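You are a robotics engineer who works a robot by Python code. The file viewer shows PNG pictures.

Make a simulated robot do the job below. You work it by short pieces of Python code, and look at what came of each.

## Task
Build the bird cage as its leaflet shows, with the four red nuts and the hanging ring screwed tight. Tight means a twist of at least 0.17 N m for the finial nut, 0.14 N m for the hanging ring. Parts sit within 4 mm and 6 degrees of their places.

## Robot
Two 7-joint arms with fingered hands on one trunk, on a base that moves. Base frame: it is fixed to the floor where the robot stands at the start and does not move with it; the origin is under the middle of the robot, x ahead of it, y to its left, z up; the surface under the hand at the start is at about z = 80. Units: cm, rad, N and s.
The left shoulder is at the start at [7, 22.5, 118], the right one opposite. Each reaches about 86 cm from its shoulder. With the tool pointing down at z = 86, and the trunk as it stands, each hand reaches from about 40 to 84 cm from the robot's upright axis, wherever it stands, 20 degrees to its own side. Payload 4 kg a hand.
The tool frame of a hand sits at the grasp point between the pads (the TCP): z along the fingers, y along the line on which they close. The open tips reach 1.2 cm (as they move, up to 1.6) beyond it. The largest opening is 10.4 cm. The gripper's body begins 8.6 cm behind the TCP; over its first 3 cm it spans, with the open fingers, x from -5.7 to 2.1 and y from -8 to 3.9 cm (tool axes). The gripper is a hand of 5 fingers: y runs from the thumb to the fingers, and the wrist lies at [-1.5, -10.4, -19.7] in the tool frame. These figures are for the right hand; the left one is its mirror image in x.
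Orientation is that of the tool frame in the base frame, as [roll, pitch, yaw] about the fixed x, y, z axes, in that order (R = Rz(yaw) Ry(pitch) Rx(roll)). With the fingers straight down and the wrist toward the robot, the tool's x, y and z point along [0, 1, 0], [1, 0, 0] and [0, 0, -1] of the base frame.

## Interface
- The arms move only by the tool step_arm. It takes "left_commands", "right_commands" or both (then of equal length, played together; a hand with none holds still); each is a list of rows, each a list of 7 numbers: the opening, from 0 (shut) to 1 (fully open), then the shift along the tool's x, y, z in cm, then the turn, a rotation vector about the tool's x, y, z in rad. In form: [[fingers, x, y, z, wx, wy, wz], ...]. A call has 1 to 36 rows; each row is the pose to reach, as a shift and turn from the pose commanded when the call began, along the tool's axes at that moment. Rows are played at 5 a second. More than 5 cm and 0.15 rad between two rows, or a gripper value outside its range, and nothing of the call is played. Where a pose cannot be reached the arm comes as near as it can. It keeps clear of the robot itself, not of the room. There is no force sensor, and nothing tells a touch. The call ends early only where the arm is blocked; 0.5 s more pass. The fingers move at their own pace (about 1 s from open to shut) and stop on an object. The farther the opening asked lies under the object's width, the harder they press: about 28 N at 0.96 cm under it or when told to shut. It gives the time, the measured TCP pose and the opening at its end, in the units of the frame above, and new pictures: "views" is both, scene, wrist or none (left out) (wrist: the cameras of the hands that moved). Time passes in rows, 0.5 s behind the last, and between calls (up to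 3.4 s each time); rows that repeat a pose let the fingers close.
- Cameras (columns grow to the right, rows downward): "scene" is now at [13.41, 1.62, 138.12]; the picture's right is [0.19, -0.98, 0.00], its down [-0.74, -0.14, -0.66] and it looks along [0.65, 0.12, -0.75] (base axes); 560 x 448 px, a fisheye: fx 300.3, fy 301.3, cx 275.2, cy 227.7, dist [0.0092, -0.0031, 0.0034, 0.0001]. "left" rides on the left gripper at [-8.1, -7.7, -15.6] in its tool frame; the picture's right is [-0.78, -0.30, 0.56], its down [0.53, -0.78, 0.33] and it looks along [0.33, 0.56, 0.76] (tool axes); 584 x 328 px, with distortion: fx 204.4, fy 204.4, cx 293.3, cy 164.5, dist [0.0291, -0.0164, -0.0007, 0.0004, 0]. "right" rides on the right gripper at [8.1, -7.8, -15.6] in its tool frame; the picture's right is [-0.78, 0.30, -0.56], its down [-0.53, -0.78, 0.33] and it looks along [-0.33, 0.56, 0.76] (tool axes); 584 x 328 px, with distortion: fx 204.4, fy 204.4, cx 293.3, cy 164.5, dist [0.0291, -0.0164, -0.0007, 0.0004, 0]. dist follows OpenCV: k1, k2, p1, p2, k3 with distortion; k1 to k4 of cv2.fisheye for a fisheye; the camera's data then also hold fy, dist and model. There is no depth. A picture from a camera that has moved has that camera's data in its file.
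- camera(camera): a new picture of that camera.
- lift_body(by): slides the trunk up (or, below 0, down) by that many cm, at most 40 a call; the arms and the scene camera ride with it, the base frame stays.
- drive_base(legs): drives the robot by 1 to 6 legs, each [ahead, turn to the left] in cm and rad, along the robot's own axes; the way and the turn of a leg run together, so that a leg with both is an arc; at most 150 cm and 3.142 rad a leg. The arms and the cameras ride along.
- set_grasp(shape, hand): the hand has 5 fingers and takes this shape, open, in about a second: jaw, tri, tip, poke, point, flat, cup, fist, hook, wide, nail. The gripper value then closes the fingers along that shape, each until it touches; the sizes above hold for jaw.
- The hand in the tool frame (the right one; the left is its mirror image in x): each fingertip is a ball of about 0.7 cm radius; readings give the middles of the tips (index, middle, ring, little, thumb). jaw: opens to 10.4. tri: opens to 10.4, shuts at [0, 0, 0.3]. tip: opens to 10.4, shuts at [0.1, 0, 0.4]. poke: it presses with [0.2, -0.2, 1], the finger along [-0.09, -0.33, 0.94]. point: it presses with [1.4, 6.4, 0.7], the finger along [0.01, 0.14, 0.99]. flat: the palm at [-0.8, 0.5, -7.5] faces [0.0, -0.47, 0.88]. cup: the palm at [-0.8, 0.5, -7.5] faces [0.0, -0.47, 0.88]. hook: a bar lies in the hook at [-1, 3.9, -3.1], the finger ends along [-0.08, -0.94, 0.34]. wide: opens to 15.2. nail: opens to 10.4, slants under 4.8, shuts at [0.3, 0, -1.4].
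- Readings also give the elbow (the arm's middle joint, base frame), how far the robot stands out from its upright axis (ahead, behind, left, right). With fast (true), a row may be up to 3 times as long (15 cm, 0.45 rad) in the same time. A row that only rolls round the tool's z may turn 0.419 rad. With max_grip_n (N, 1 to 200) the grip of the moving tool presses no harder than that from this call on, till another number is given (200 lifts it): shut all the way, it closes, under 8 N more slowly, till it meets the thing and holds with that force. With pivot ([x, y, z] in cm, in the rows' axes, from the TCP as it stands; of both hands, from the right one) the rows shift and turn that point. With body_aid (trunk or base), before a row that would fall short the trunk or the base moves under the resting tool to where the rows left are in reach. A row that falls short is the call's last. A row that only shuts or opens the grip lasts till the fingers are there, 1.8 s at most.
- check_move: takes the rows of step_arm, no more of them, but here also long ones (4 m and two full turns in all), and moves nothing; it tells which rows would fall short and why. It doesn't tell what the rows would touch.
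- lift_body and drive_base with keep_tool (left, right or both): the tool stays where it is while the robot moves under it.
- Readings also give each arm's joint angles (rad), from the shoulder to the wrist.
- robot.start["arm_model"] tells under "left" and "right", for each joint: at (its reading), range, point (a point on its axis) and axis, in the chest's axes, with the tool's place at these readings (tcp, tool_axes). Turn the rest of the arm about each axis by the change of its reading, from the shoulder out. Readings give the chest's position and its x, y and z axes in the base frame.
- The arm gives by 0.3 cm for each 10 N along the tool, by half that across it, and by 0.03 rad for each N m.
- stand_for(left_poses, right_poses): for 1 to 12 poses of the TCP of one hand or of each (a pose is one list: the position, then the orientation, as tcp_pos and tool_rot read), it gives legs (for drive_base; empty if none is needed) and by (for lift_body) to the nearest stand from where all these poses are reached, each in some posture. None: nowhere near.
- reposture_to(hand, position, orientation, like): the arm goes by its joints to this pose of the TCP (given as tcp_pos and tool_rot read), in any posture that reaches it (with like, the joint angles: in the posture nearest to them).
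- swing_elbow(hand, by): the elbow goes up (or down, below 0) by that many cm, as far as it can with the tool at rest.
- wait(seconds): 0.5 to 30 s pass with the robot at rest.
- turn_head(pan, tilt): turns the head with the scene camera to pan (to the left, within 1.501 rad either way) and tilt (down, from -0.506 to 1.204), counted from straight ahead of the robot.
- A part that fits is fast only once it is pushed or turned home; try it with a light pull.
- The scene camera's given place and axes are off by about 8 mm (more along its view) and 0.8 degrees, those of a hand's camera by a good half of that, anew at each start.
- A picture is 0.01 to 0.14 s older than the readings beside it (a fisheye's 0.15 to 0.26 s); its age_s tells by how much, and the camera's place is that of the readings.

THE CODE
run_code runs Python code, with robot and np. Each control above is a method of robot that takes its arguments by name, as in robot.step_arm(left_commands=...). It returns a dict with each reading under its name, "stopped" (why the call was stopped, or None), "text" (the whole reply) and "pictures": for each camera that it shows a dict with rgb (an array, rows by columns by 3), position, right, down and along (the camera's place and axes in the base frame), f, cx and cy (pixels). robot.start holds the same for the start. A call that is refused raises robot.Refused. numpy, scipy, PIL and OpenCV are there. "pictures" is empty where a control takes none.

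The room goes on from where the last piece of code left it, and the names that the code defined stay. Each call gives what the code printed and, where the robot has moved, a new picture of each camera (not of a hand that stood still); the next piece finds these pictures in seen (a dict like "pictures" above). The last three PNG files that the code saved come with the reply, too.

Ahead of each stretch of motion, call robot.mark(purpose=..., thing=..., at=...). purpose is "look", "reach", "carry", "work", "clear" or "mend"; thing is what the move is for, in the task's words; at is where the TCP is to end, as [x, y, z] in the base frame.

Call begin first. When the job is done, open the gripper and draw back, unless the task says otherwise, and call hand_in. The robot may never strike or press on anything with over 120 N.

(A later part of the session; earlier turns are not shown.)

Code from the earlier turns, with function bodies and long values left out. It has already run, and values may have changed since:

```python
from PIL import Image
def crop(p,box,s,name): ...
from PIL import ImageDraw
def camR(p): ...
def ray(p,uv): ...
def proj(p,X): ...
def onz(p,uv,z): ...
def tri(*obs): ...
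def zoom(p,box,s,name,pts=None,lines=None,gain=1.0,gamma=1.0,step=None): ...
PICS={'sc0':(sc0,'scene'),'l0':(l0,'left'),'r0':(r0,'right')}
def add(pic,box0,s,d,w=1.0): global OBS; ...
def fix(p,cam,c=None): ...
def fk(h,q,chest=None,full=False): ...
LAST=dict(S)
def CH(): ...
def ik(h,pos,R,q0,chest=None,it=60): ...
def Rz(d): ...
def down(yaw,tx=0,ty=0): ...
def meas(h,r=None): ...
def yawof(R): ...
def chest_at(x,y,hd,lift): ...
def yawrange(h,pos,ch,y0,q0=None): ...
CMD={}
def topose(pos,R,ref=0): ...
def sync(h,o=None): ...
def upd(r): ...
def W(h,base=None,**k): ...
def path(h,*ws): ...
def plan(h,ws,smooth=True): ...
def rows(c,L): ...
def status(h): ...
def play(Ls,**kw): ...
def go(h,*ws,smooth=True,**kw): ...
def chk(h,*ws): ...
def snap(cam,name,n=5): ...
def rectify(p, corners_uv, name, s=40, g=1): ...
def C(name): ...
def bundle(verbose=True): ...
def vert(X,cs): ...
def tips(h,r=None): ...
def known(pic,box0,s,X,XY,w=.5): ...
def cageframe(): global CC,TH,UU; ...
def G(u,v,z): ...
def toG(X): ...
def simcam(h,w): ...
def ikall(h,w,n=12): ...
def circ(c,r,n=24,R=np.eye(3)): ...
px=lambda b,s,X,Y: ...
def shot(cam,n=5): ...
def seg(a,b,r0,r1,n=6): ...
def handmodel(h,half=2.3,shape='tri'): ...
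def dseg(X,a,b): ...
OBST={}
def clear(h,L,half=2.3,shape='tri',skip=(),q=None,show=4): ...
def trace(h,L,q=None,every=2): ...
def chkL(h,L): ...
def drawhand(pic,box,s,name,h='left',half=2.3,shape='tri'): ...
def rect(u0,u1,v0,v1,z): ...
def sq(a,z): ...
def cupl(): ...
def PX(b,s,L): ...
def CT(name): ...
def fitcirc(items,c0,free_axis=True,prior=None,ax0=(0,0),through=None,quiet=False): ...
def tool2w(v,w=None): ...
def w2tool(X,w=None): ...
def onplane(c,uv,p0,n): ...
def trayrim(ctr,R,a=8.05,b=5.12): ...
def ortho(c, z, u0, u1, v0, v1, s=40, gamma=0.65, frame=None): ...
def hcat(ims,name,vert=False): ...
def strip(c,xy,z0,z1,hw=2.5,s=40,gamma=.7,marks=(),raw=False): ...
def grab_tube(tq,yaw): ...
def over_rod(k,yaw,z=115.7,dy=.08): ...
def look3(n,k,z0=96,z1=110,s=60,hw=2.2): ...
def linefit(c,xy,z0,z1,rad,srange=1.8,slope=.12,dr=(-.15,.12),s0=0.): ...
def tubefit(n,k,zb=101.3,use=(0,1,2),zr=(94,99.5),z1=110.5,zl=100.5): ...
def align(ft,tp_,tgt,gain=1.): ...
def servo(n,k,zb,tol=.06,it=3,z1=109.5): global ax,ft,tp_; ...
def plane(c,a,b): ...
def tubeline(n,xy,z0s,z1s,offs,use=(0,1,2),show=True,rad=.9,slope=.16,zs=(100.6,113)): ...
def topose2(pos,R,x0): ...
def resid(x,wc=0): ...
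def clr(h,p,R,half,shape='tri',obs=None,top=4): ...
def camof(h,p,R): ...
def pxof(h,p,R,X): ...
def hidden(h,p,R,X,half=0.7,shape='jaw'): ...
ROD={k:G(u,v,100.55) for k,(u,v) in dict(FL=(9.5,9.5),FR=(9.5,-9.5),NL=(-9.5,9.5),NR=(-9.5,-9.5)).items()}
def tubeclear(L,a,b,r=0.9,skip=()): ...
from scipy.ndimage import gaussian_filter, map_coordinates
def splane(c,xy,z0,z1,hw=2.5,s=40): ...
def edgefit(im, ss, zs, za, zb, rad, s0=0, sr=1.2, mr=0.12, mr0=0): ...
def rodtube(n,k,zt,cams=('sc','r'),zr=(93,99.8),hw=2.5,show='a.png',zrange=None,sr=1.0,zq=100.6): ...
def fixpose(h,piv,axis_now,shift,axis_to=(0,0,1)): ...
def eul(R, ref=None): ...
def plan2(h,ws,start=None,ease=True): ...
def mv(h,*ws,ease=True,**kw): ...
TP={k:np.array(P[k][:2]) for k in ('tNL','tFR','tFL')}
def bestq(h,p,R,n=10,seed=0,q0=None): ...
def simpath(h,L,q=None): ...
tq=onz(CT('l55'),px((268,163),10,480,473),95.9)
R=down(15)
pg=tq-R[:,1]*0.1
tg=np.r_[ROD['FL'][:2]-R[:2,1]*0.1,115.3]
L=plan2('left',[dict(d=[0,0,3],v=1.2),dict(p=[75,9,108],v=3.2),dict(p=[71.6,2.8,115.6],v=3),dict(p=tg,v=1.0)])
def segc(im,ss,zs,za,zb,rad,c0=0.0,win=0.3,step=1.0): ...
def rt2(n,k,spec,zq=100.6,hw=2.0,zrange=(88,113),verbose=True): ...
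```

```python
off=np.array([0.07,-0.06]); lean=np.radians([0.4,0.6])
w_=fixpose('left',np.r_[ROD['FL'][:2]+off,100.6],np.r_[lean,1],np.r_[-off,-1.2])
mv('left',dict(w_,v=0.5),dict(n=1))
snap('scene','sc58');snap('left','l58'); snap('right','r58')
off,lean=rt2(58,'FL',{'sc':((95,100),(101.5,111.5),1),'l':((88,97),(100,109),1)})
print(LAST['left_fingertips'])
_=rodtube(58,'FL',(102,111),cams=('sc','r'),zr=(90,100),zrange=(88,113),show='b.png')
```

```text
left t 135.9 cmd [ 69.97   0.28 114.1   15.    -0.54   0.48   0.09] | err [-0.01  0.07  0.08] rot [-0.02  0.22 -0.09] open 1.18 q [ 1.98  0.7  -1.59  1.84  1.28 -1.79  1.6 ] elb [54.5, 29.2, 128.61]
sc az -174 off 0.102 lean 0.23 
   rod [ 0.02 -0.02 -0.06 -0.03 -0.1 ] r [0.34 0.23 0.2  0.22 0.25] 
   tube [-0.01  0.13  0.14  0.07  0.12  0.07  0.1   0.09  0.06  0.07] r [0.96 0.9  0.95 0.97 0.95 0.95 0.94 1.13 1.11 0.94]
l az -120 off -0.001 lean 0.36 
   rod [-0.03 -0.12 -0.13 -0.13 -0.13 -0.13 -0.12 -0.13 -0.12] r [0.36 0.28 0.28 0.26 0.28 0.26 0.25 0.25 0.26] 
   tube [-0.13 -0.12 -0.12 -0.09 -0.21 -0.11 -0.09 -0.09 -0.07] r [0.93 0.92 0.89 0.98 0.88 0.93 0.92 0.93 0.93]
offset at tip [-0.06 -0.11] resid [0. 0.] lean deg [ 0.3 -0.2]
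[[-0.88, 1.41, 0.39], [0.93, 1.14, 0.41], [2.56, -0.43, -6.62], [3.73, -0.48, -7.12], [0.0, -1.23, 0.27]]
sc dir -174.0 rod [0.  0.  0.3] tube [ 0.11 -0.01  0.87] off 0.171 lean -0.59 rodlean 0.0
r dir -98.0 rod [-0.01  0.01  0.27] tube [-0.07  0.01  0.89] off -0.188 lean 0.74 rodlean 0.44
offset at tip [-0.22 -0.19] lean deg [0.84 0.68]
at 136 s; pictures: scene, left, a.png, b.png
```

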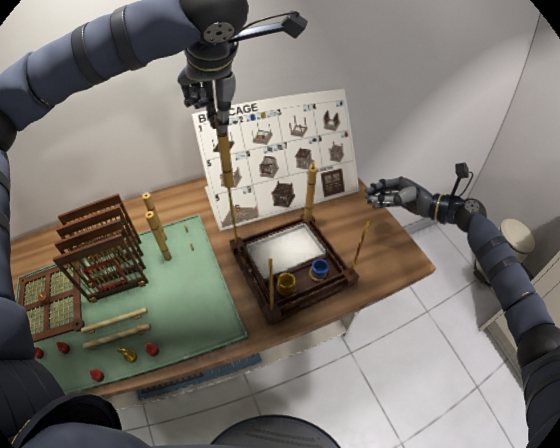

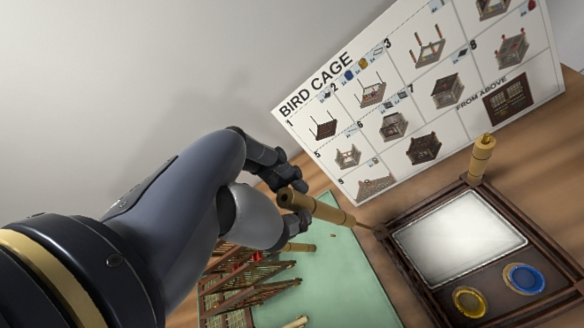

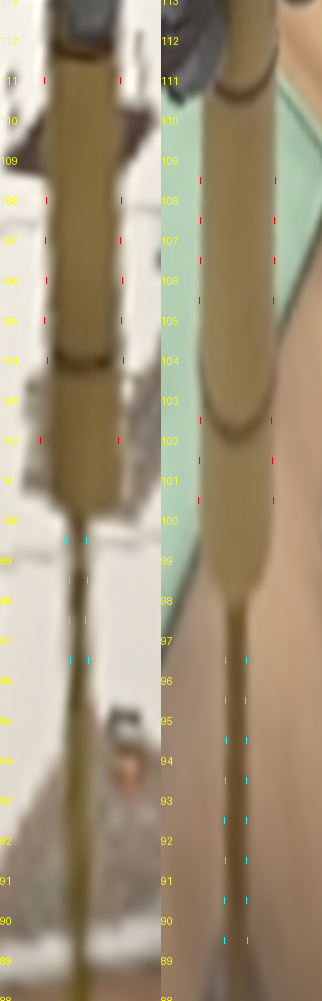

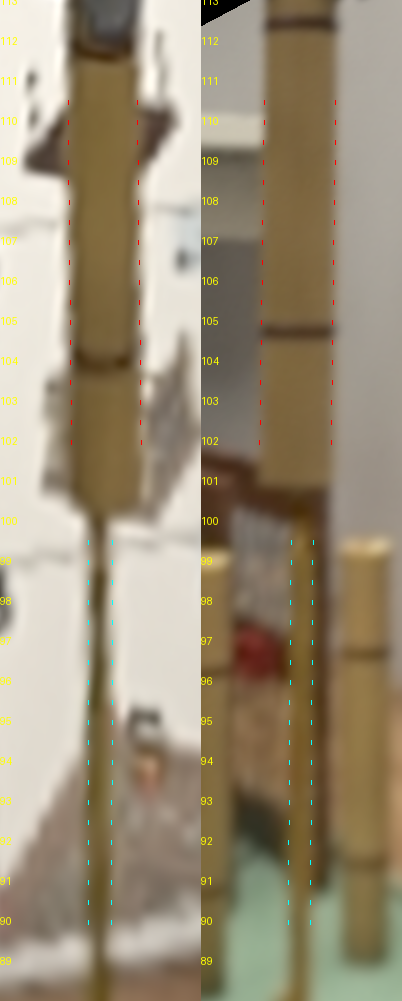

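```python
mv('left',dict(d=[0.10,0.16,-0.05]),dict(n=1))
snap('scene','sc59');snap('left','l59'); snap('right','r59')
off,lean=rt2(59,'FL',{'sc':((95,100),(101.5,111.5),1),'l':((88,97),(100,109),1)})
print(LAST['left_fingertips'])
_=rodtube(59,'FL',(102,111),cams=('sc','r'),zr=(90,100),zrange=(88,113),show='b.png')
```

```text
left t 136.6 cmd [ 70.07   0.44 114.05  15.    -0.54   0.48   0.09] | err [0.01 0.   0.16] rot [-0.02  0.22 -0.09] open 1.18 q [ 1.98  0.7  -1.59  1.84  1.28 -1.78  1.6 ] elb [54.24, 29.14, 128.59]
sc az -174 off -0.034 lean 0.91 
   rod [ 0.03 -0.01 -0.04 -0.01 -0.08] r [0.33 0.22 0.19 0.23 0.27] 
   tube [-0.06  0.03  0.01  0.03 -0.01  0.04 -0.04  0.03  0.01 -0.04] r [0.99 0.99 0.94 0.98 0.92 0.95 0.91 1.09 1.12 0.91]
l az -120 off -0.035 lean 0.36 
   rod [-0.11 -0.19 -0.15 -0.16 -0.17 -0.18 -0.17 -0.16 -0.17] r [0.39 0.3  0.27 0.27 0.28 0.27 0.26 0.27 0.27] 
   tube [-0.19 -0.18 -0.18 -0.15 -0.25 -0.17 -0.16 -0.15 -0.14] r [0.92 0.92 0.9  0.97 0.89 0.92 0.92 0.93 0.93]
offset at tip [-0.02  0.03] resid [-0. -0.] lean deg [-0.12 -0.92]
[[-0.88, 1.41, 0.39], [0.93, 1.14, 0.41], [2.56, -0.43, -6.62], [3.73, -0.48, -7.12], [0.0, -1.23, 0.27]]
sc dir -174.0 rod [0.03 0.   0.29] tube [ 0.03 -0.01  0.87] off 0.033 lean -0.44 rodlean 0.15
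r dir -98.0 rod [-0.    0.01  0.28] tube [-0.04  0.01  0.89] off -0.146 lean 0.53 rodlean 0.49
offset at tip [-0.15 -0.05] lean deg [0.61 0.5 ]
at 137 s; pictures: scene, a.png, b.png
```

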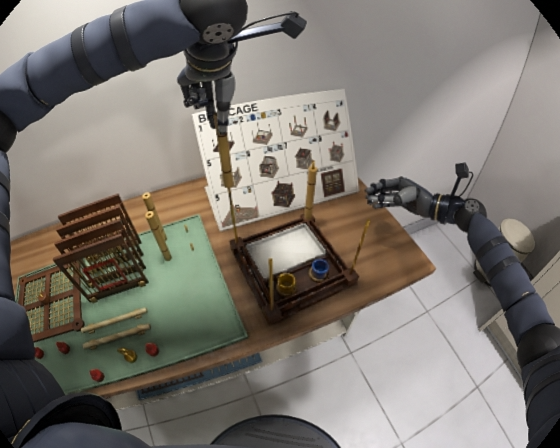

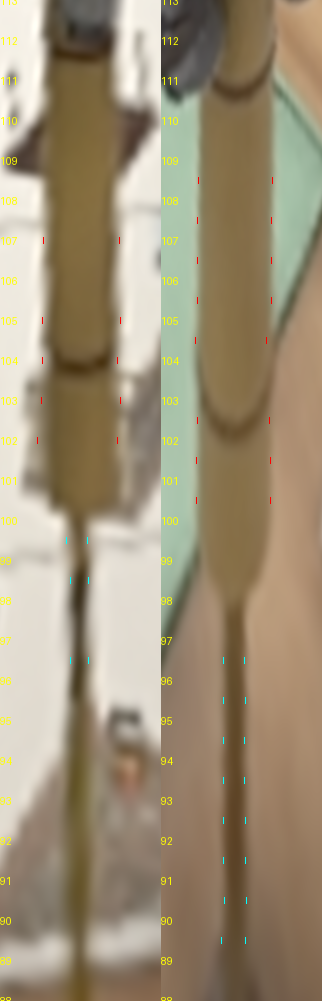

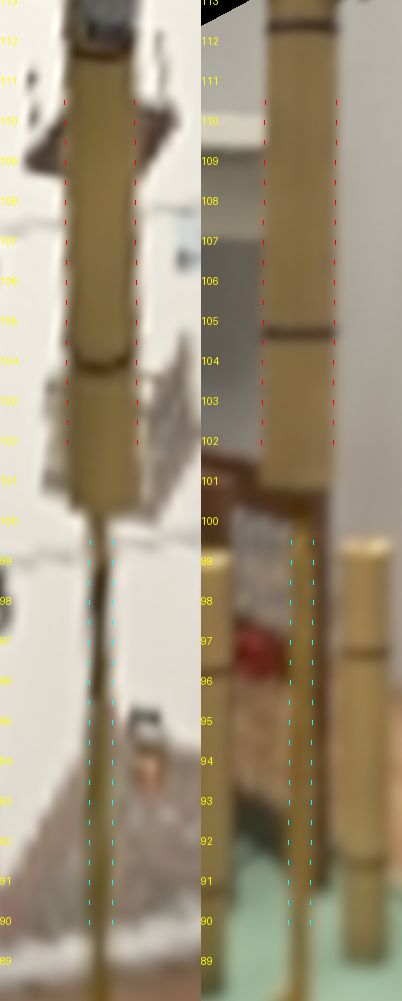

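```python
robot.mark(purpose='carry',thing='bamboo tube',at=[70.1,0.44,96.7])
mv('left',dict(d=[0.04,0,-0.1]),dict(d=[0,0,-0.6],v=0.3),ease=False)
snap('scene','sc60');snap('left','l60'); snap('right','r60')
off,lean=rt2(60,'FL',{'sc':((95,99),(101,111),1),'l':((88,96),(99.5,108.5),1)})
print(LAST['left_fingertips'])
_=rodtube(60,'FL',(101.5,110),cams=('sc','r'),zr=(90,99),zrange=(88,113),show='b.png')
def pair(n1,n2,box,s,f,cam='l'):
    ims=[]
    for n in (n1,n2):
        c=PICS[cam+str(n)]; I=Image.fromarray((255*(c['rgb']/255.)**0.8).astype(np.uint8)).crop(box).resize(((box[2]-box[0])*s,(box[3]-box[1])*s),Image.BICUBIC); ims.append(I)
    O=Image.new('RGB',(ims[0].size[0],2*ims[0].size[1])); O.paste(ims[0],(0,0)); O.paste(ims[1],(0,ims[0].size[1])); O.save(f)
pair(59,60,(265,175,385,240),8,'c.png')
```

```text
left t 137.4 cmd [ 70.11   0.44 113.35  15.    -0.54   0.48   0.09] | err [-0.1   0.04  0.05] rot [ 0.03  0.06 -0.15] open 1.18 q [ 1.97  0.71 -1.6   1.85  1.26 -1.78  1.61] elb [54.41, 29.37, 128.36]
sc az -174 off 0.022 lean -0.21 
   rod [ 0.03 -0.01 -0.05 -0.02] r [0.34 0.22 0.19 0.22] 
   tube [ 0.01 -0.05  0.    0.   -0.04 -0.01 -0.06 -0.01  0.02 -0.04] r [0.92 1.01 0.93 0.98 0.9  0.95 0.9  0.92 0.97 0.96]
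l az -120 off 0.036 lean 0.31 
   rod [-0.07 -0.15 -0.17 -0.15 -0.17 -0.15 -0.16 -0.16] r [0.34 0.32 0.27 0.28 0.27 0.26 0.25 0.25] 
   tube [-0.21 -0.13 -0.11 -0.09 -0.05 -0.12 -0.09 -0.09 -0.08] r [0.98 0.9  0.89 0.93 1.02 0.89 0.91 0.91 0.92]
offset at tip [ 0.03 -0.02] resid [0. 0.] lean deg [0.5  0.25]
[[-0.88, 1.41, 0.39], [0.93, 1.14, 0.41], [2.56, -0.43, -6.62], [3.73, -0.48, -7.12], [0.0, -1.23, 0.27]]
sc dir -174.0 rod [0.04 0.01 0.29] tube [ 0.01 -0.01  0.88] off -0.057 lean -0.68 rodlean 0.83
r dir -98.0 rod [-0.01  0.01  0.28] tube [0.01 0.01 0.9 ] off -0.061 lean 0.43 rodlean 0.39
offset at tip [-0.05  0.05] lean deg [0.54 0.73]
Traceback (most recent call last):
  File "code124", line 12, in <module>
    pair(59,60,(265,175,385,240),8,'c.png')
    ~~~~^^^^^^^^^^^^^^^^^^^^^^^^^^^^^^^^^^^
  File "code124", line 10, in pair
    c=PICS[cam+str(n)]; I=Image.fromarray((255*(c['rgb']/255.)**0.8).astype(np.uint8)).crop(box).resize(((box[2]-box[0])*s,(box[3]-box[1])*s),Image.BICUBIC); ims.append(I)
                                                ~^^^^^^^
TypeError: tuple indices must be integers or slices, not str
at 137 s; pictures: scene, left, a.png, b.png
```

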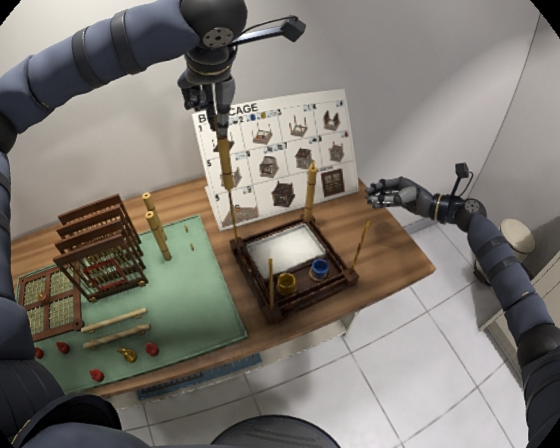

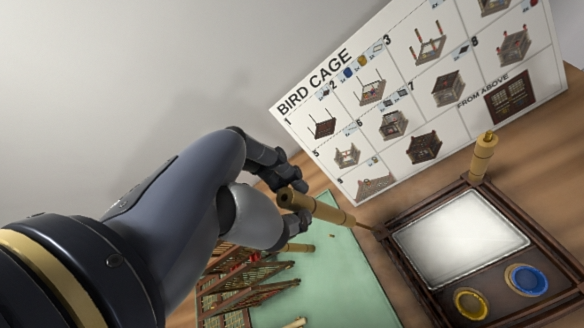

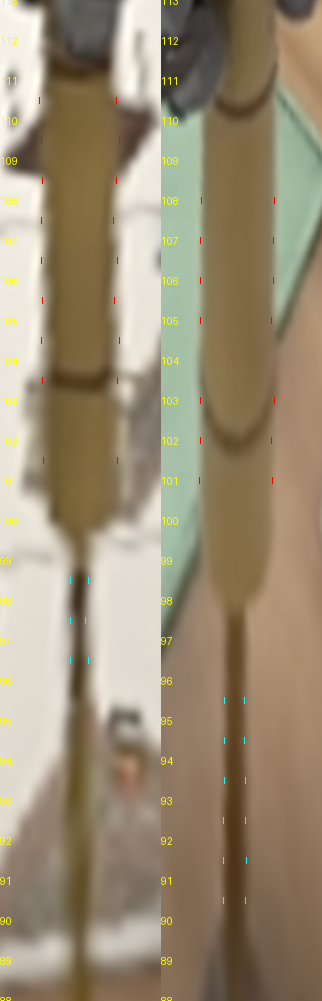

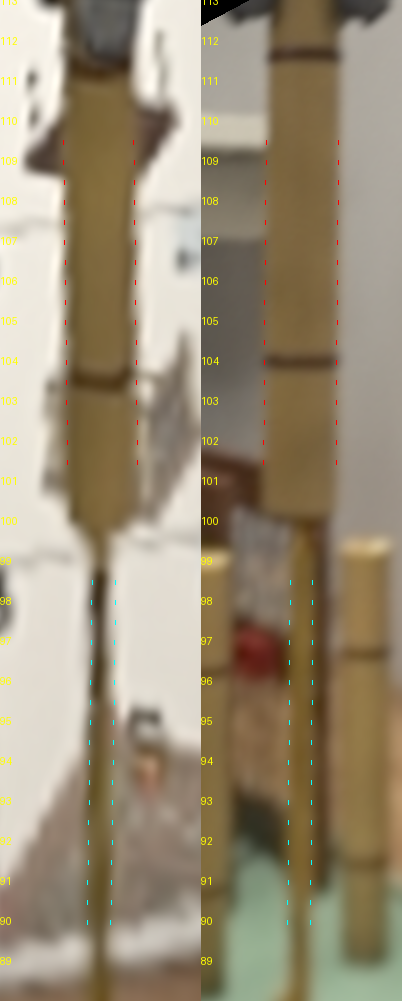

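```python
def pair(n1,n2,box,s,f,cam='l'):
    ims=[]
    for n in (n1,n2):
        c=C(cam+str(n)); I=Image.fromarray((255*(c['rgb']/255.)**0.8).astype(np.uint8)).crop(box).resize(((box[2]-box[0])*s,(box[3]-box[1])*s),Image.BICUBIC); ims.append(I)
    O=Image.new('RGB',(ims[0].size[0],2*ims[0].size[1])); O.paste(ims[0],(0,0)); O.paste(ims[1],(0,ims[0].size[1])); O.save(f)
mv('left',dict(d=[-0.02,-0.02,-2],v=0.8),dict(d=[-0.05,-0.05,-13],v=2.2),dict(d=[0,0,-1.6],v=0.8))
snap('left','l61'); pair(60,61,(265,175,385,240),8,'c.png')
zoom(C('l61'),(260,150,460,300),5,'a.png',gamma=0.8)
print(proj(C('r60'),np.array([ROD['NR'],ROD['NR']+[0,0,10],ROD['NR']-[0,0,8],ROD['NL'],ROD['NL']+[0,0,10],ROD['NL']-[0,0,8]])))
```

```text
left t 140.2 cmd [70.04  0.37 96.75 15.   -0.54  0.48  0.09] | err [-0.17 -0.08  0.07] rot [ 0.08  0.31 -0.09] open 1.24 q [ 1.69  0.73 -1.77  1.96  0.98 -1.59  1.82] elb [55.88, 29.63, 120.99]
[[ 114.15  399.29]
 [ 959.22 -175.68]
 [ 233.26  382.65]
 [  54.03  406.89]
 [ 233.67  201.88]
 [ 132.74  406.99]]
at 140 s; pictures: scene, left, c.png, a.png
```

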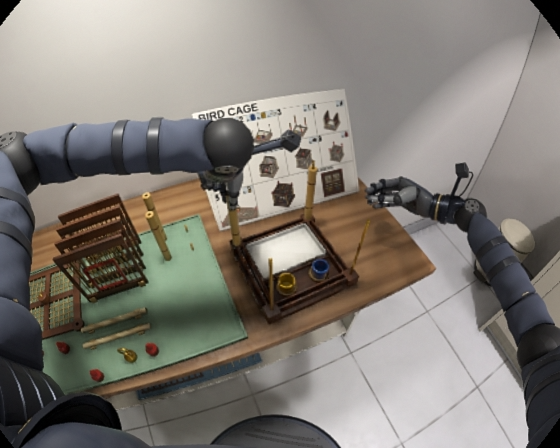

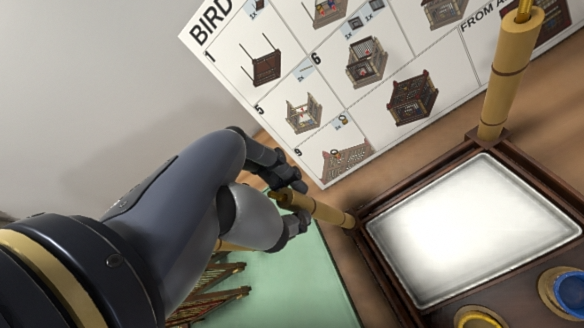

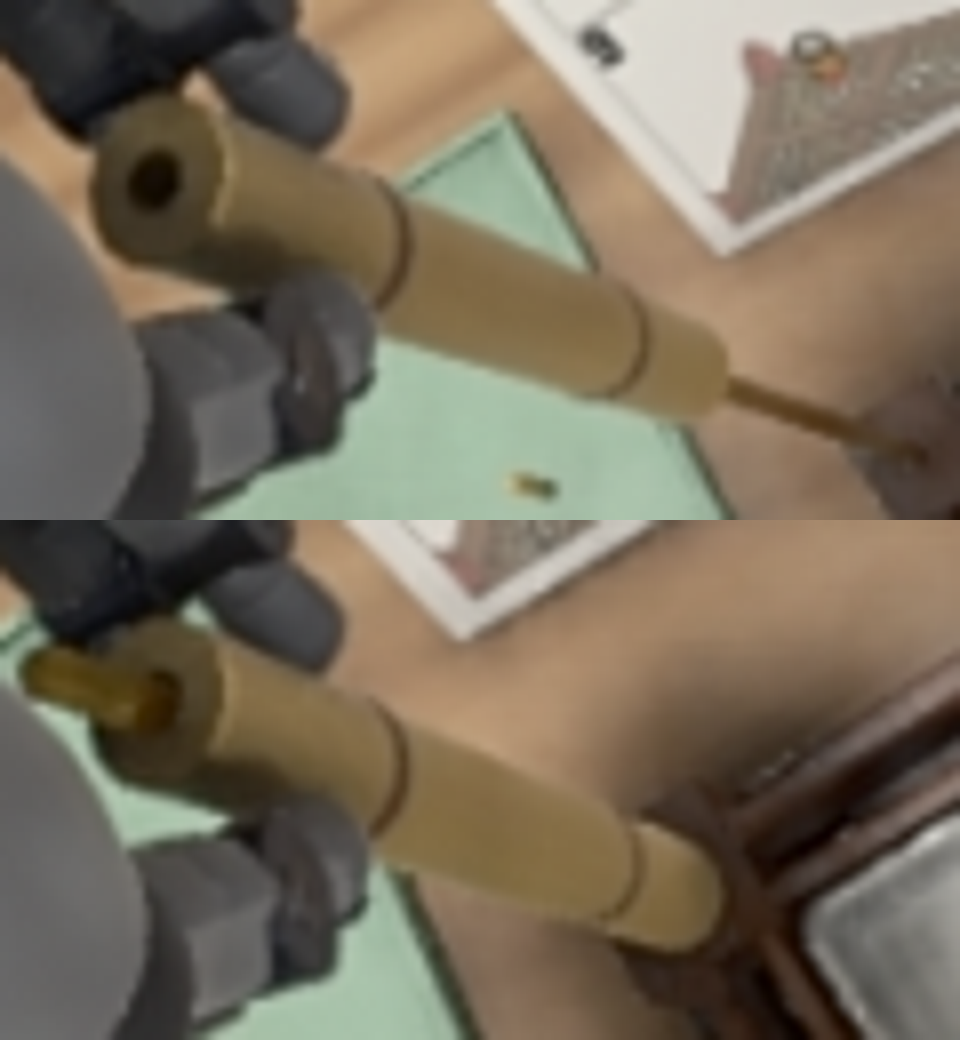

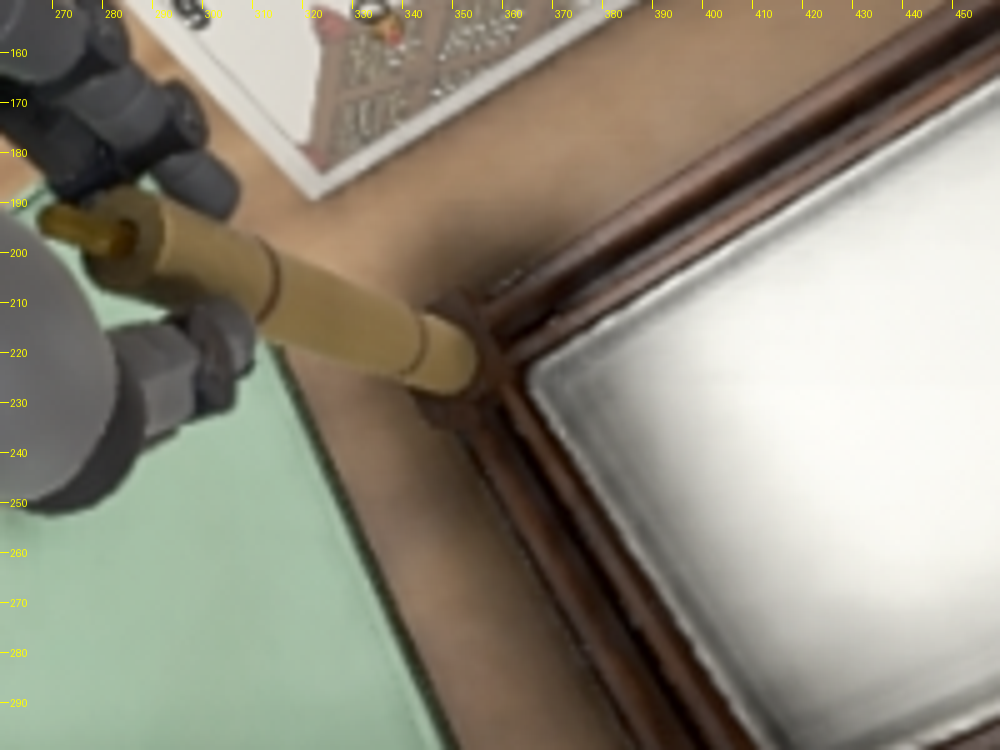

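```python
a,b,_=OBST['rodFL']; OBST['onFL']=(a,np.r_[a[:2],97.8],1.0)
robot.mark(purpose='clear',thing='bamboo tube',at=[70.04,0.37,103.5])
L=plan2('left',[dict(o=0.3,n=2),dict(z=103.5,v=2.5),dict(p=[74.5,16,103],tx=0,ty=0,v=4),dict(p=np.r_[TP['tFL']-[0.16,0.08],99.5],o=0.33,v=2.5)])
clear('left',L[3:],1.6,'tri')
play({'left':L[:5]})if False else None
robot.mark(purpose='reach',thing='bamboo tube',at=[75.2,19.7,94.0])
play({'left':L})
snap('left','l62'); c_=CT('l62')
u_=proj(c_,np.array([np.r_[TP['tFL'],95.9]]))[0]; b0=(int(u_[0])-30,int(u_[1])-30); print(u_,b0)
zoom(c_,(b0[0],b0[1],b0[0]+60,b0[1]+60),12,'a.png')
```

```text
ik err 0.0 margin 0.37 q [ 1.7   1.25 -1.69  1.94  0.99 -1.37  1.32] elbow [ 45.98  43.22 119.49] [('rodFL', 0.7, 0, (-1.0, 2.0, 0.0)), ('onFL', 2.0, 0, (-1.0, 2.0, 0.0)), ('tubeFL', 2.1, 7, (0.0, -2.0, 0.0)), ('tubeNL', 4.1, 7, (0.0, -2.0, 0.0))]
left t 143.4 cmd [75.2  19.7  99.5  15.    0.    0.    0.33] | err [-0.01  0.04  0.1 ] rot [ 0.08 -0.07 -0.27] open 3.56 q [ 1.78  1.25 -1.78  1.94  1.   -1.35  1.33] elb [45.98, 43.24, 120.06]
[313.93 208.39] (283, 178)
at 143 s; pictures: scene, left, a.png
```

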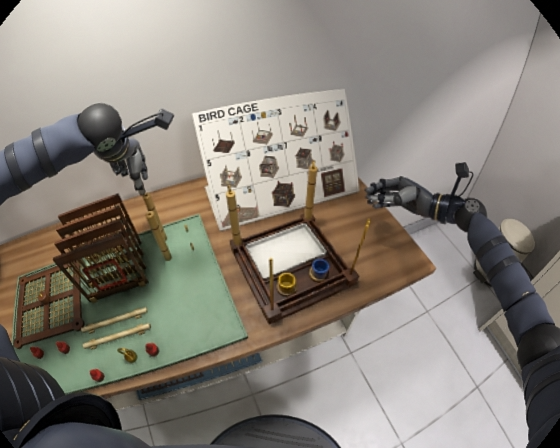

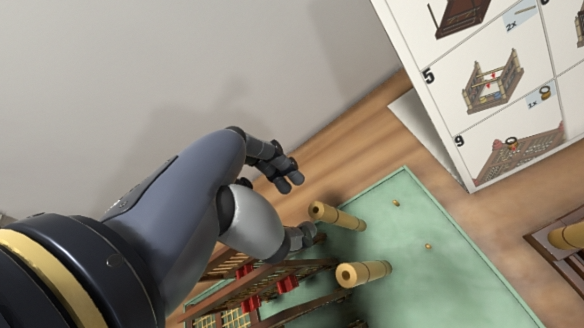

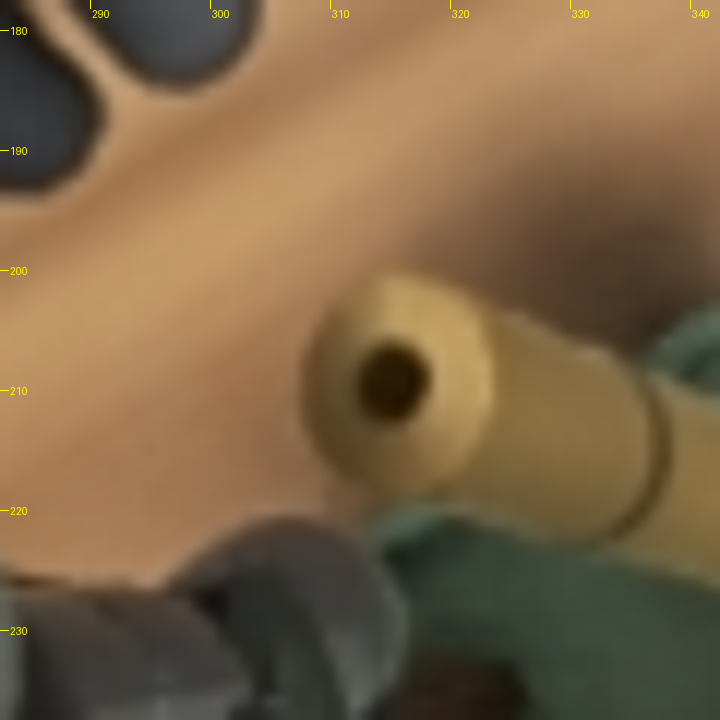

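```python
tq=onz(CT('l62'),px(b0,12,394,384),95.93); print(tq)
R=down(15); pg=tq-R[:,1]*0.1; pg[2]=94.0
mv('left',dict(p=pg+[0,0,3],v=1.5),dict(p=pg,o=0.26,v=1.5),dict(o=0.085),max_grip_n=10,ease=False)
print(LAST['left_fingertips'])
if 1.1<LAST['left_opening']<1.7:
    del OBST['tubeFL']
    tg=np.r_[ROD['NR'][:2]-R[:2,1]*0.1,115.0]
    L=plan2('left',[dict(d=[0,0,3],v=1.2),dict(p=[73,12,108],v=3.2),dict(p=[65,2,116],v=3.5),dict(p=[59.4,-20.8,115.8],v=3.5),dict(p=tg,v=1.0)])
    tubeclear(L,[0,0,-1.9],[0,0.1,13.25]); clear('left',L,1.3,'tri')
    print(len(L),robot.check_move(left_commands=rows(CMD['left'],L))['text'])
```

```text
[75.2  19.62 95.93]
left t 146.1 cmd [75.1  19.6  94.   15.    0.    0.    0.09] | err [0.07 0.22 0.02] rot [ 0.08 -0.07 -0.15] open 1.39 q [ 1.67  1.24 -1.82  1.94  0.9  -1.26  1.41] elb [46.28, 43.15, 118.94]
[[-0.89, 1.35, 0.4], [0.79, 1.15, 0.22], [2.49, -0.72, -6.1], [3.55, -0.85, -6.65], [-0.08, -1.39, 0.18]]
[('rodNR', (-0.0, 21)), ('tubeNL', (3.5, 4)), ('rodFL', (3.8, 10)), ('onFL', (4.1, 9)), ('w4', (5.1, 0))]
ik err 0.0 margin 0.18 q [ 2.21 -0.06 -1.79  1.41  1.64 -1.69  1.93] elbow [ 49.45   5.81 137.14] [('w4', 1.9, 0, (5.0, 3.0, -4.0)), ('tubeNL', 2.1, 0, (0.0, -2.0, -2.0)), ('w3', 3.1, 0, (4.0, -1.0, -6.0)), ('w2', 5.2, 0, (0.0, -4.0, -5.0))]
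22 every row is in reach
left fingertips at the last pose, as now bent (base frame): [[60.0, -24.4, 114.7], [59.5, -22.8, 114.8], [57.2, -21.6, 121.2], [56.8, -20.6, 121.8], [57.3, -24.3, 114.9]]
at 146 s; pictures: scene, left
```

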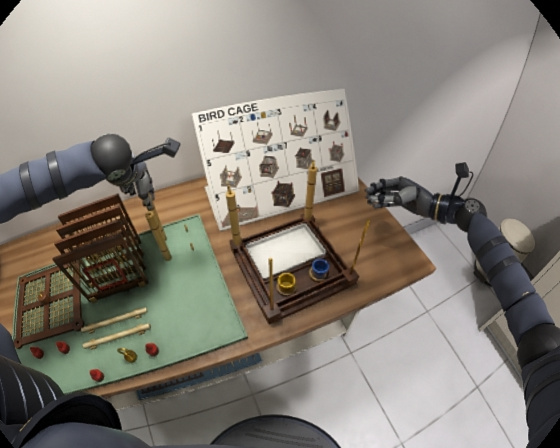

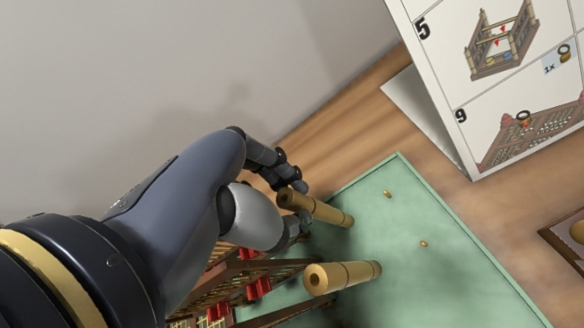

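```python
robot.mark(purpose='carry',thing='bamboo tube',at=list(map(float,tg)))
play({'left':L+[L[-1]]})
snap('scene','sc63');snap('left','l63')
off,lean=rt2(63,'NR',{'sc':((90,100),(102.5,111.5),1),'l':((88,97),(101,109),1)})
print(LAST['left_fingertips'])
zoom(CT('l63'),(260,160,400,260),7,'b.png',gamma=0.8)
```

```text
left t 151.1 cmd [ 58.57 -23.88 115.    15.     0.     0.     0.09] | err [-0.06 -0.08  0.03] rot [-0.13  0.06 -0.09] open 1.26 q [ 2.12 -0.04 -1.7   1.42  1.54 -1.77  1.93] elb [51.0, 6.01, 135.17]
sc az 149 off 0.325 lean -1.02 
   rod [ 0.   -0.05 -0.11 -0.19  0.02 -0.04 -0.09 -0.07 -0.12 -0.01] r [0.26 0.26 0.22 0.14 0.19 0.26 0.22 0.18 0.14 0.31] 
   tube [0.21 0.17 0.19 0.16 0.14 0.11 0.14 0.07 0.06] r [0.72 0.99 0.95 0.99 0.98 1.01 0.95 0.91 0.92]
l az -119 off 0.016 lean -0.85 
   rod [-0.06  0.01 -0.12 -0.06 -0.04 -0.08 -0.06 -0.03 -0.12] r [0.26 0.39 0.32 0.25 0.26 0.27 0.25 0.2  0.27] 
   tube [-0.08 -0.07 -0.08 -0.05 -0.07 -0.15 -0.16 -0.06] r [1.04 1.04 1.03 0.94 0.97 1.01 1.02 0.94]
offset at tip [-0.14 -0.29] resid [ 0. -0.] lean deg [-0.23  1.33]
[[-0.89, 1.35, 0.4], [0.89, 1.17, 0.43], [2.52, -0.47, -6.52], [3.68, -0.56, -6.94], [0.0, -1.31, 0.2]]
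at 151 s; pictures: scene, left, a.png, b.png
```

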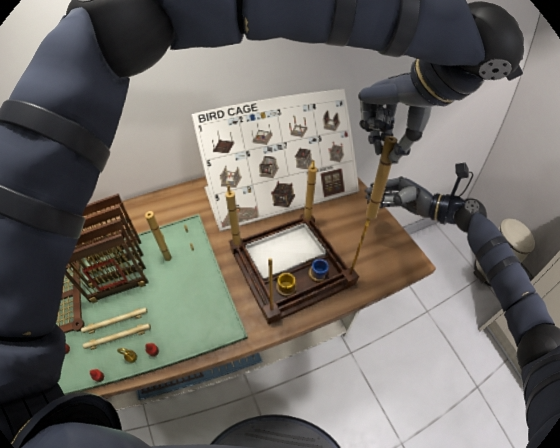

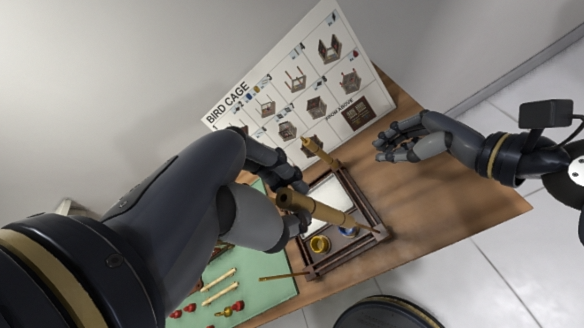

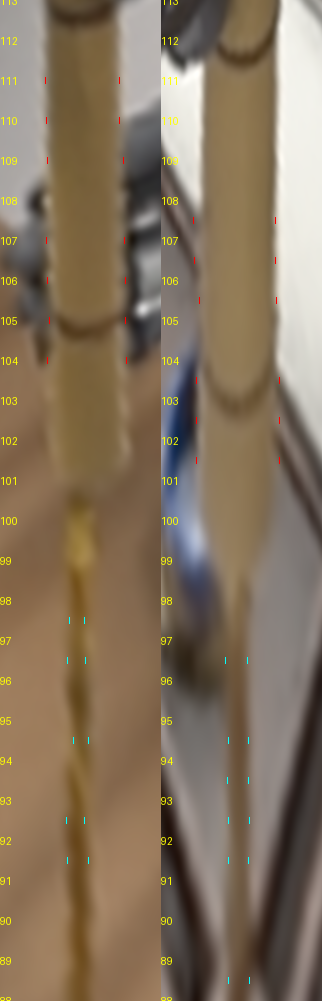

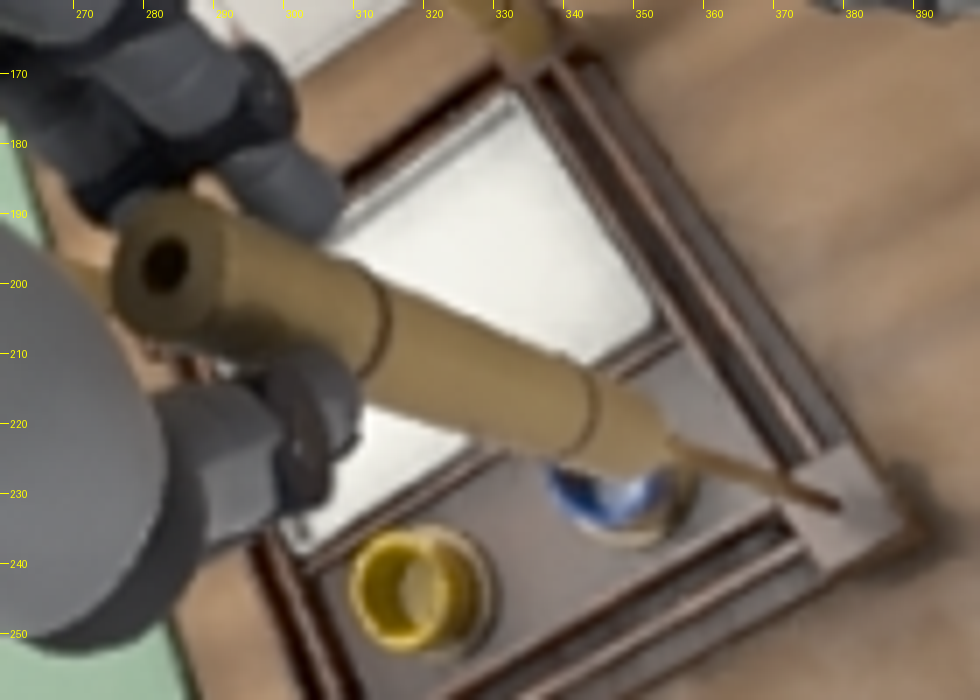

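```python
_=rodtube(63,'NR',(103,111),cams=('sc','l'),zr=(88,99),zrange=(86,113),show='b.png')
mv('left',dict(d=[0.12,0.24,-0.9],v=0.5),dict(n=1))
snap('scene','sc64');snap('left','l64')
off,lean=rt2(64,'NR',{'sc':((89,99),(101.5,110.5),1),'l':((88,97),(100,108),1)})
_=rodtube(64,'NR',(102,110),cams=('sc','l'),zr=(88,97),zrange=(86,113),show='b.png')
```

```text
sc dir 149.0 rod [-0.01  0.    0.26] tube [ 0.13 -0.02  0.94] off 0.216 lean -0.97 rodlean 0.25
l dir -119.0 rod [-0.09 -0.01  0.28] tube [-0.07  0.02  0.91] off -0.015 lean 0.89 rodlean -0.49
offset at tip [-0.12 -0.18] lean deg [1.24 0.39]
left t 152.0 cmd [ 58.69 -23.64 114.1   15.     0.     0.     0.09] | err [-0.05 -0.04  0.1 ] rot [-0.13  0.06 -0.09] open 1.27 q [ 2.11 -0.04 -1.7   1.44  1.53 -1.76  1.95] elb [51.54, 6.06, 134.7]
sc az 149 off -0.012 lean -0.89 
   rod [ 0.01  0.05  0.01  0.02 -0.01  0.09  0.03 -0.02 -0.03 -0.05] r [0.24 0.26 0.26 0.28 0.28 0.21 0.25 0.24 0.2  0.11] 
   tube [ 0.03 -0.    0.07 -0.07 -0.08  0.05 -0.18 -0.09 -0.17] r [1.05 0.73 0.89 0.98 0.98 0.85 1.07 0.93 0.91]
l az -119 off -0.495 lean 0.92 
   rod [0.37 0.37 0.28 0.4  0.48 0.33 0.31 0.43 0.28] r [0.02 0.02 0.15 0.24 0.34 0.18 0.16 0.3  0.15] 
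   tube [-0.15 -0.18 -0.22 -0.11 -0.06 -0.12 -0.17 -0.07] r [0.89 0.98 0.94 1.02 0.94 0.95 0.99 0.92]
offset at tip [-0.42  0.26] resid [0. 0.] lean deg [1.22 0.31]
sc dir 149.0 rod [0.04 0.01 0.23] tube [-0.07 -0.02  0.94] off -0.097 lean -1.16 rodlean 0.72
l dir -119.0 rod [-0.14 -0.01  0.27] tube [-0.12  0.02  0.91] off -0.046 lean 1.17 rodlean -0.27
offset at tip [0.01 0.11] lean deg [1.56 0.41]
at 152 s; pictures: scene, left, a.png, b.png
```

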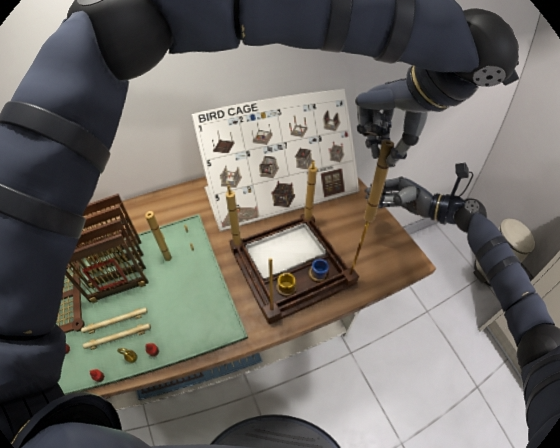

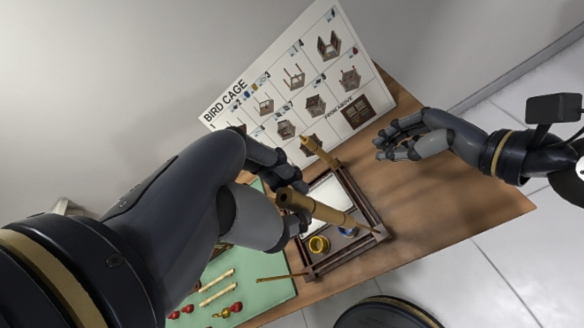

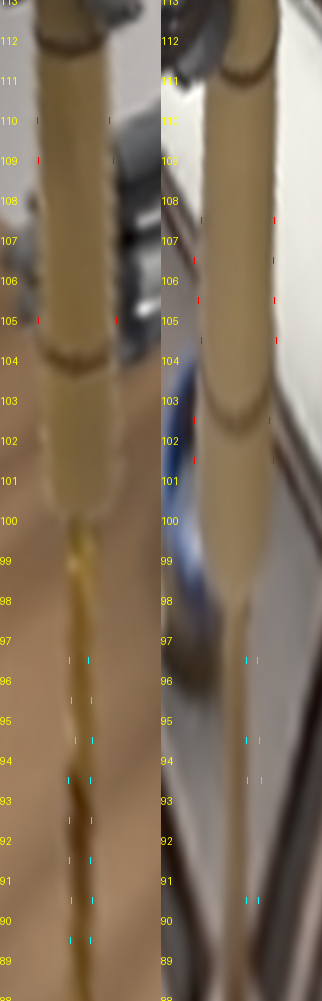

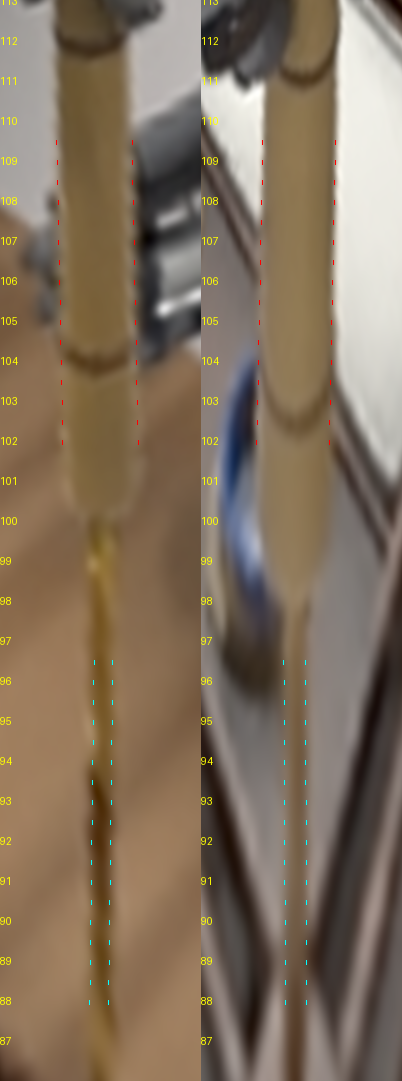

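```python
robot.mark(purpose='carry',thing='bamboo tube',at=[58.5,-23.7,96.7])
mv('left',dict(d=[0.02,-0.01,-0.8],v=0.3),ease=False)
snap('scene','sc65');snap('left','l65')
_=rodtube(65,'NR',(101.5,109),cams=('sc','l'),zr=(88,96),zrange=(86,113),show='b.png')
pair(64,65,(265,175,385,240),8,'c.png')
```

```text
left t 152.9 cmd [ 58.71 -23.65 113.3   15.     0.     0.     0.09] | err [-0.02 -0.03  0.21] rot [-0.13  0.06 -0.09] open 1.27 q [ 2.1  -0.04 -1.71  1.45  1.52 -1.75  1.96] elb [51.32, 5.99, 134.22]
sc dir 149.0 rod [0.02 0.02 0.22] tube [-0.09 -0.01  0.94] off -0.209 lean -0.84 rodlean 1.13
l dir -119.0 rod [-0.07 -0.01  0.27] tube [-0.02  0.02  0.9 ] off -0.002 lean 1.07 rodlean -0.26
offset at tip [0.1  0.18] lean deg [1.32 0.19]
at 153 s; pictures: scene, left, b.png, c.png
```

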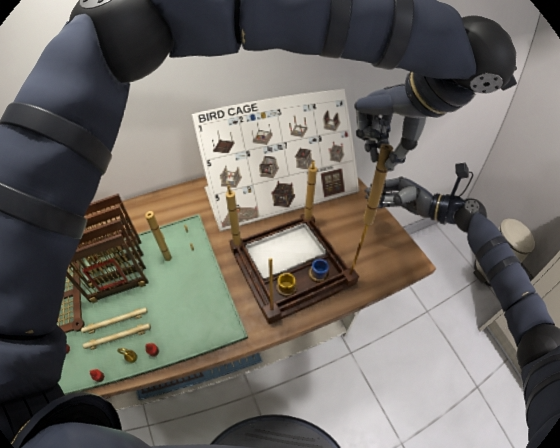

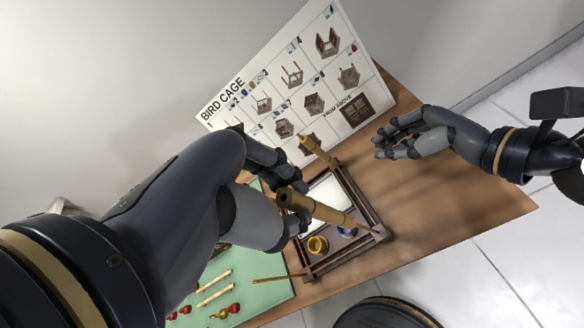

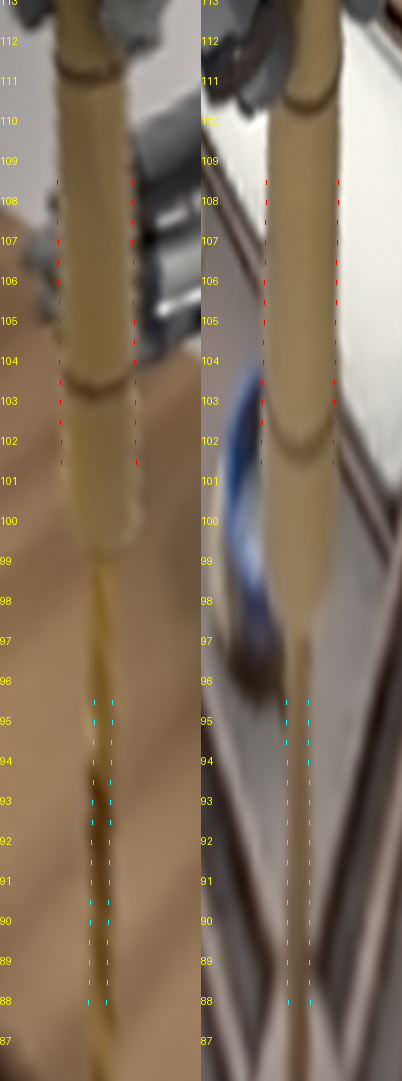

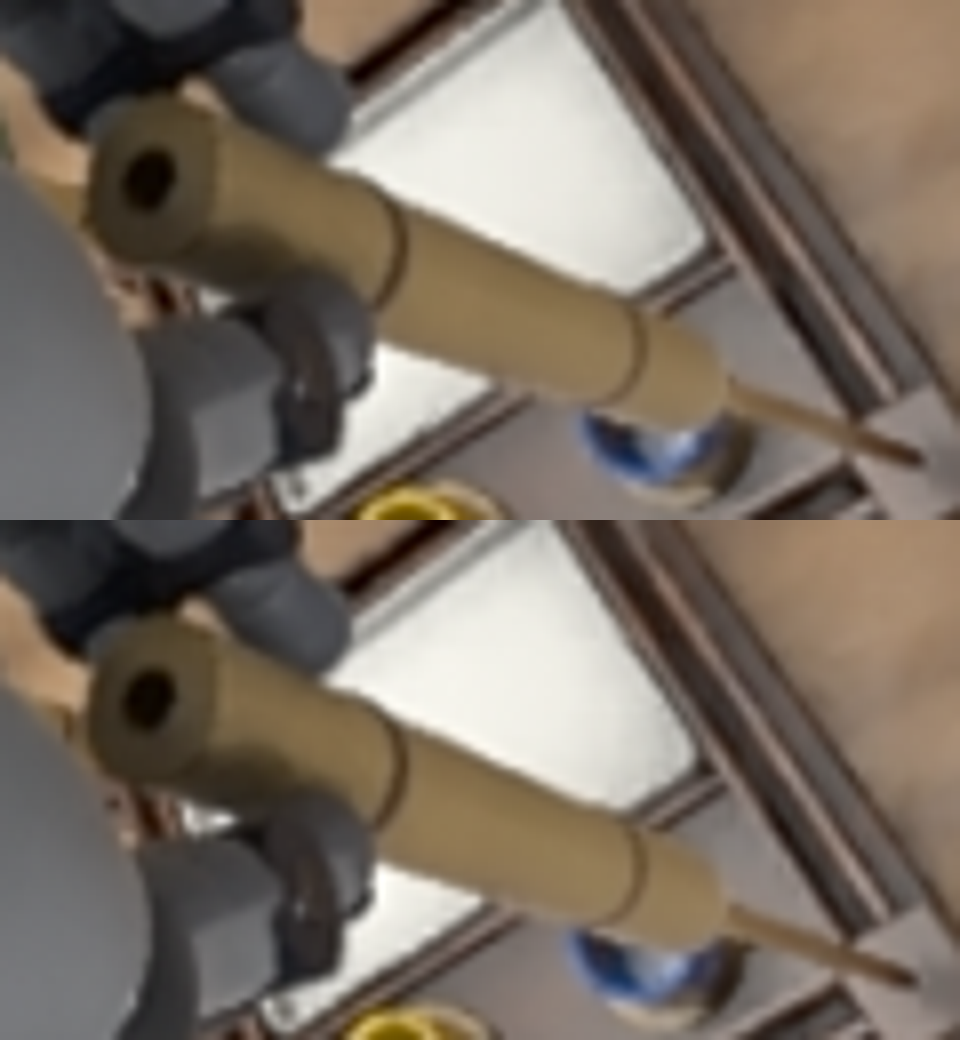

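```python
mv('left',dict(d=[-0.08,-0.02,-2],v=0.8),dict(d=[-0.17,-0.03,-13],v=2.2),dict(d=[0,0,-1.6],v=0.8))
snap('left','l66'); zoom(C('l66'),(260,150,460,300),4,'b.png',gamma=0.8)
ok=LAST['left_tcp_pos'][2]-CMD['left'][2]<0.35
if ok:
    a,b,_=OBST['rodNR']; OBST['onNR']=(a,np.r_[a[:2],97.8],1.0)
    L=plan2('left',[dict(o=0.3,n=2),dict(z=104,v=2.5),dict(p=[63,-2,105],v=4.5),dict(p=[68.3,14.5,103.5],v=4.5),dict(p=np.r_[TP['tNL']-[0.16,0.13],99.5],o=0.31,v=2.5)])
    clear('left',L[4:],1.6,'tri')
    robot.mark(purpose='reach',thing='bamboo tube',at=[69.0,17.65,94.0])
    play({'left':L})
    snap('left','l67'); c_=CT('l67')
    u_=proj(c_,np.array([np.r_[TP['tNL'],95.9]]))[0]; b0=(int(u_[0])-30,int(u_[1])-30); print(u_,b0)
    zoom(c_,(b0[0],b0[1],b0[0]+60,b0[1]+60),12,'a.png')
```

```text
left t 155.6 cmd [ 58.46 -23.7   96.7   15.     0.     0.     0.09] | err [-0.05 -0.01 -0.01] rot [-0.13  0.06 -0.09] open 1.26 q [ 1.66 -0.03 -1.71  1.57  1.12 -1.78  2.13] elb [55.9, 5.06, 120.57]
ik err 0.0 margin 0.19 q [ 1.84  1.29 -1.84  2.17  0.99 -1.45  1.49] elbow [ 44.76  44.21 120.54] [('rodNR', 2.0, 0, (0.0, -2.0, 0.0)), ('tubeNL', 2.1, 11, (0.0, -2.0, 0.0)), ('onNR', 3.8, 0, (0.0, -2.0, 0.0)), ('rodFL', 4.7, 6, (-1.0, 2.0, 0.0))]
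left t 160.0 cmd [69.01 17.65 99.5  15.    0.    0.    0.31] | err [-0.02 -0.01  0.2 ] rot [-0.13  0.06 -0.09] open 3.03 q [ 1.84  1.29 -1.84  2.17  0.99 -1.45  1.49] elb [44.24, 44.12, 120.81]
[313.52 208.49] (283, 178)
at 160 s; pictures: scene, left, b.png, a.png
```

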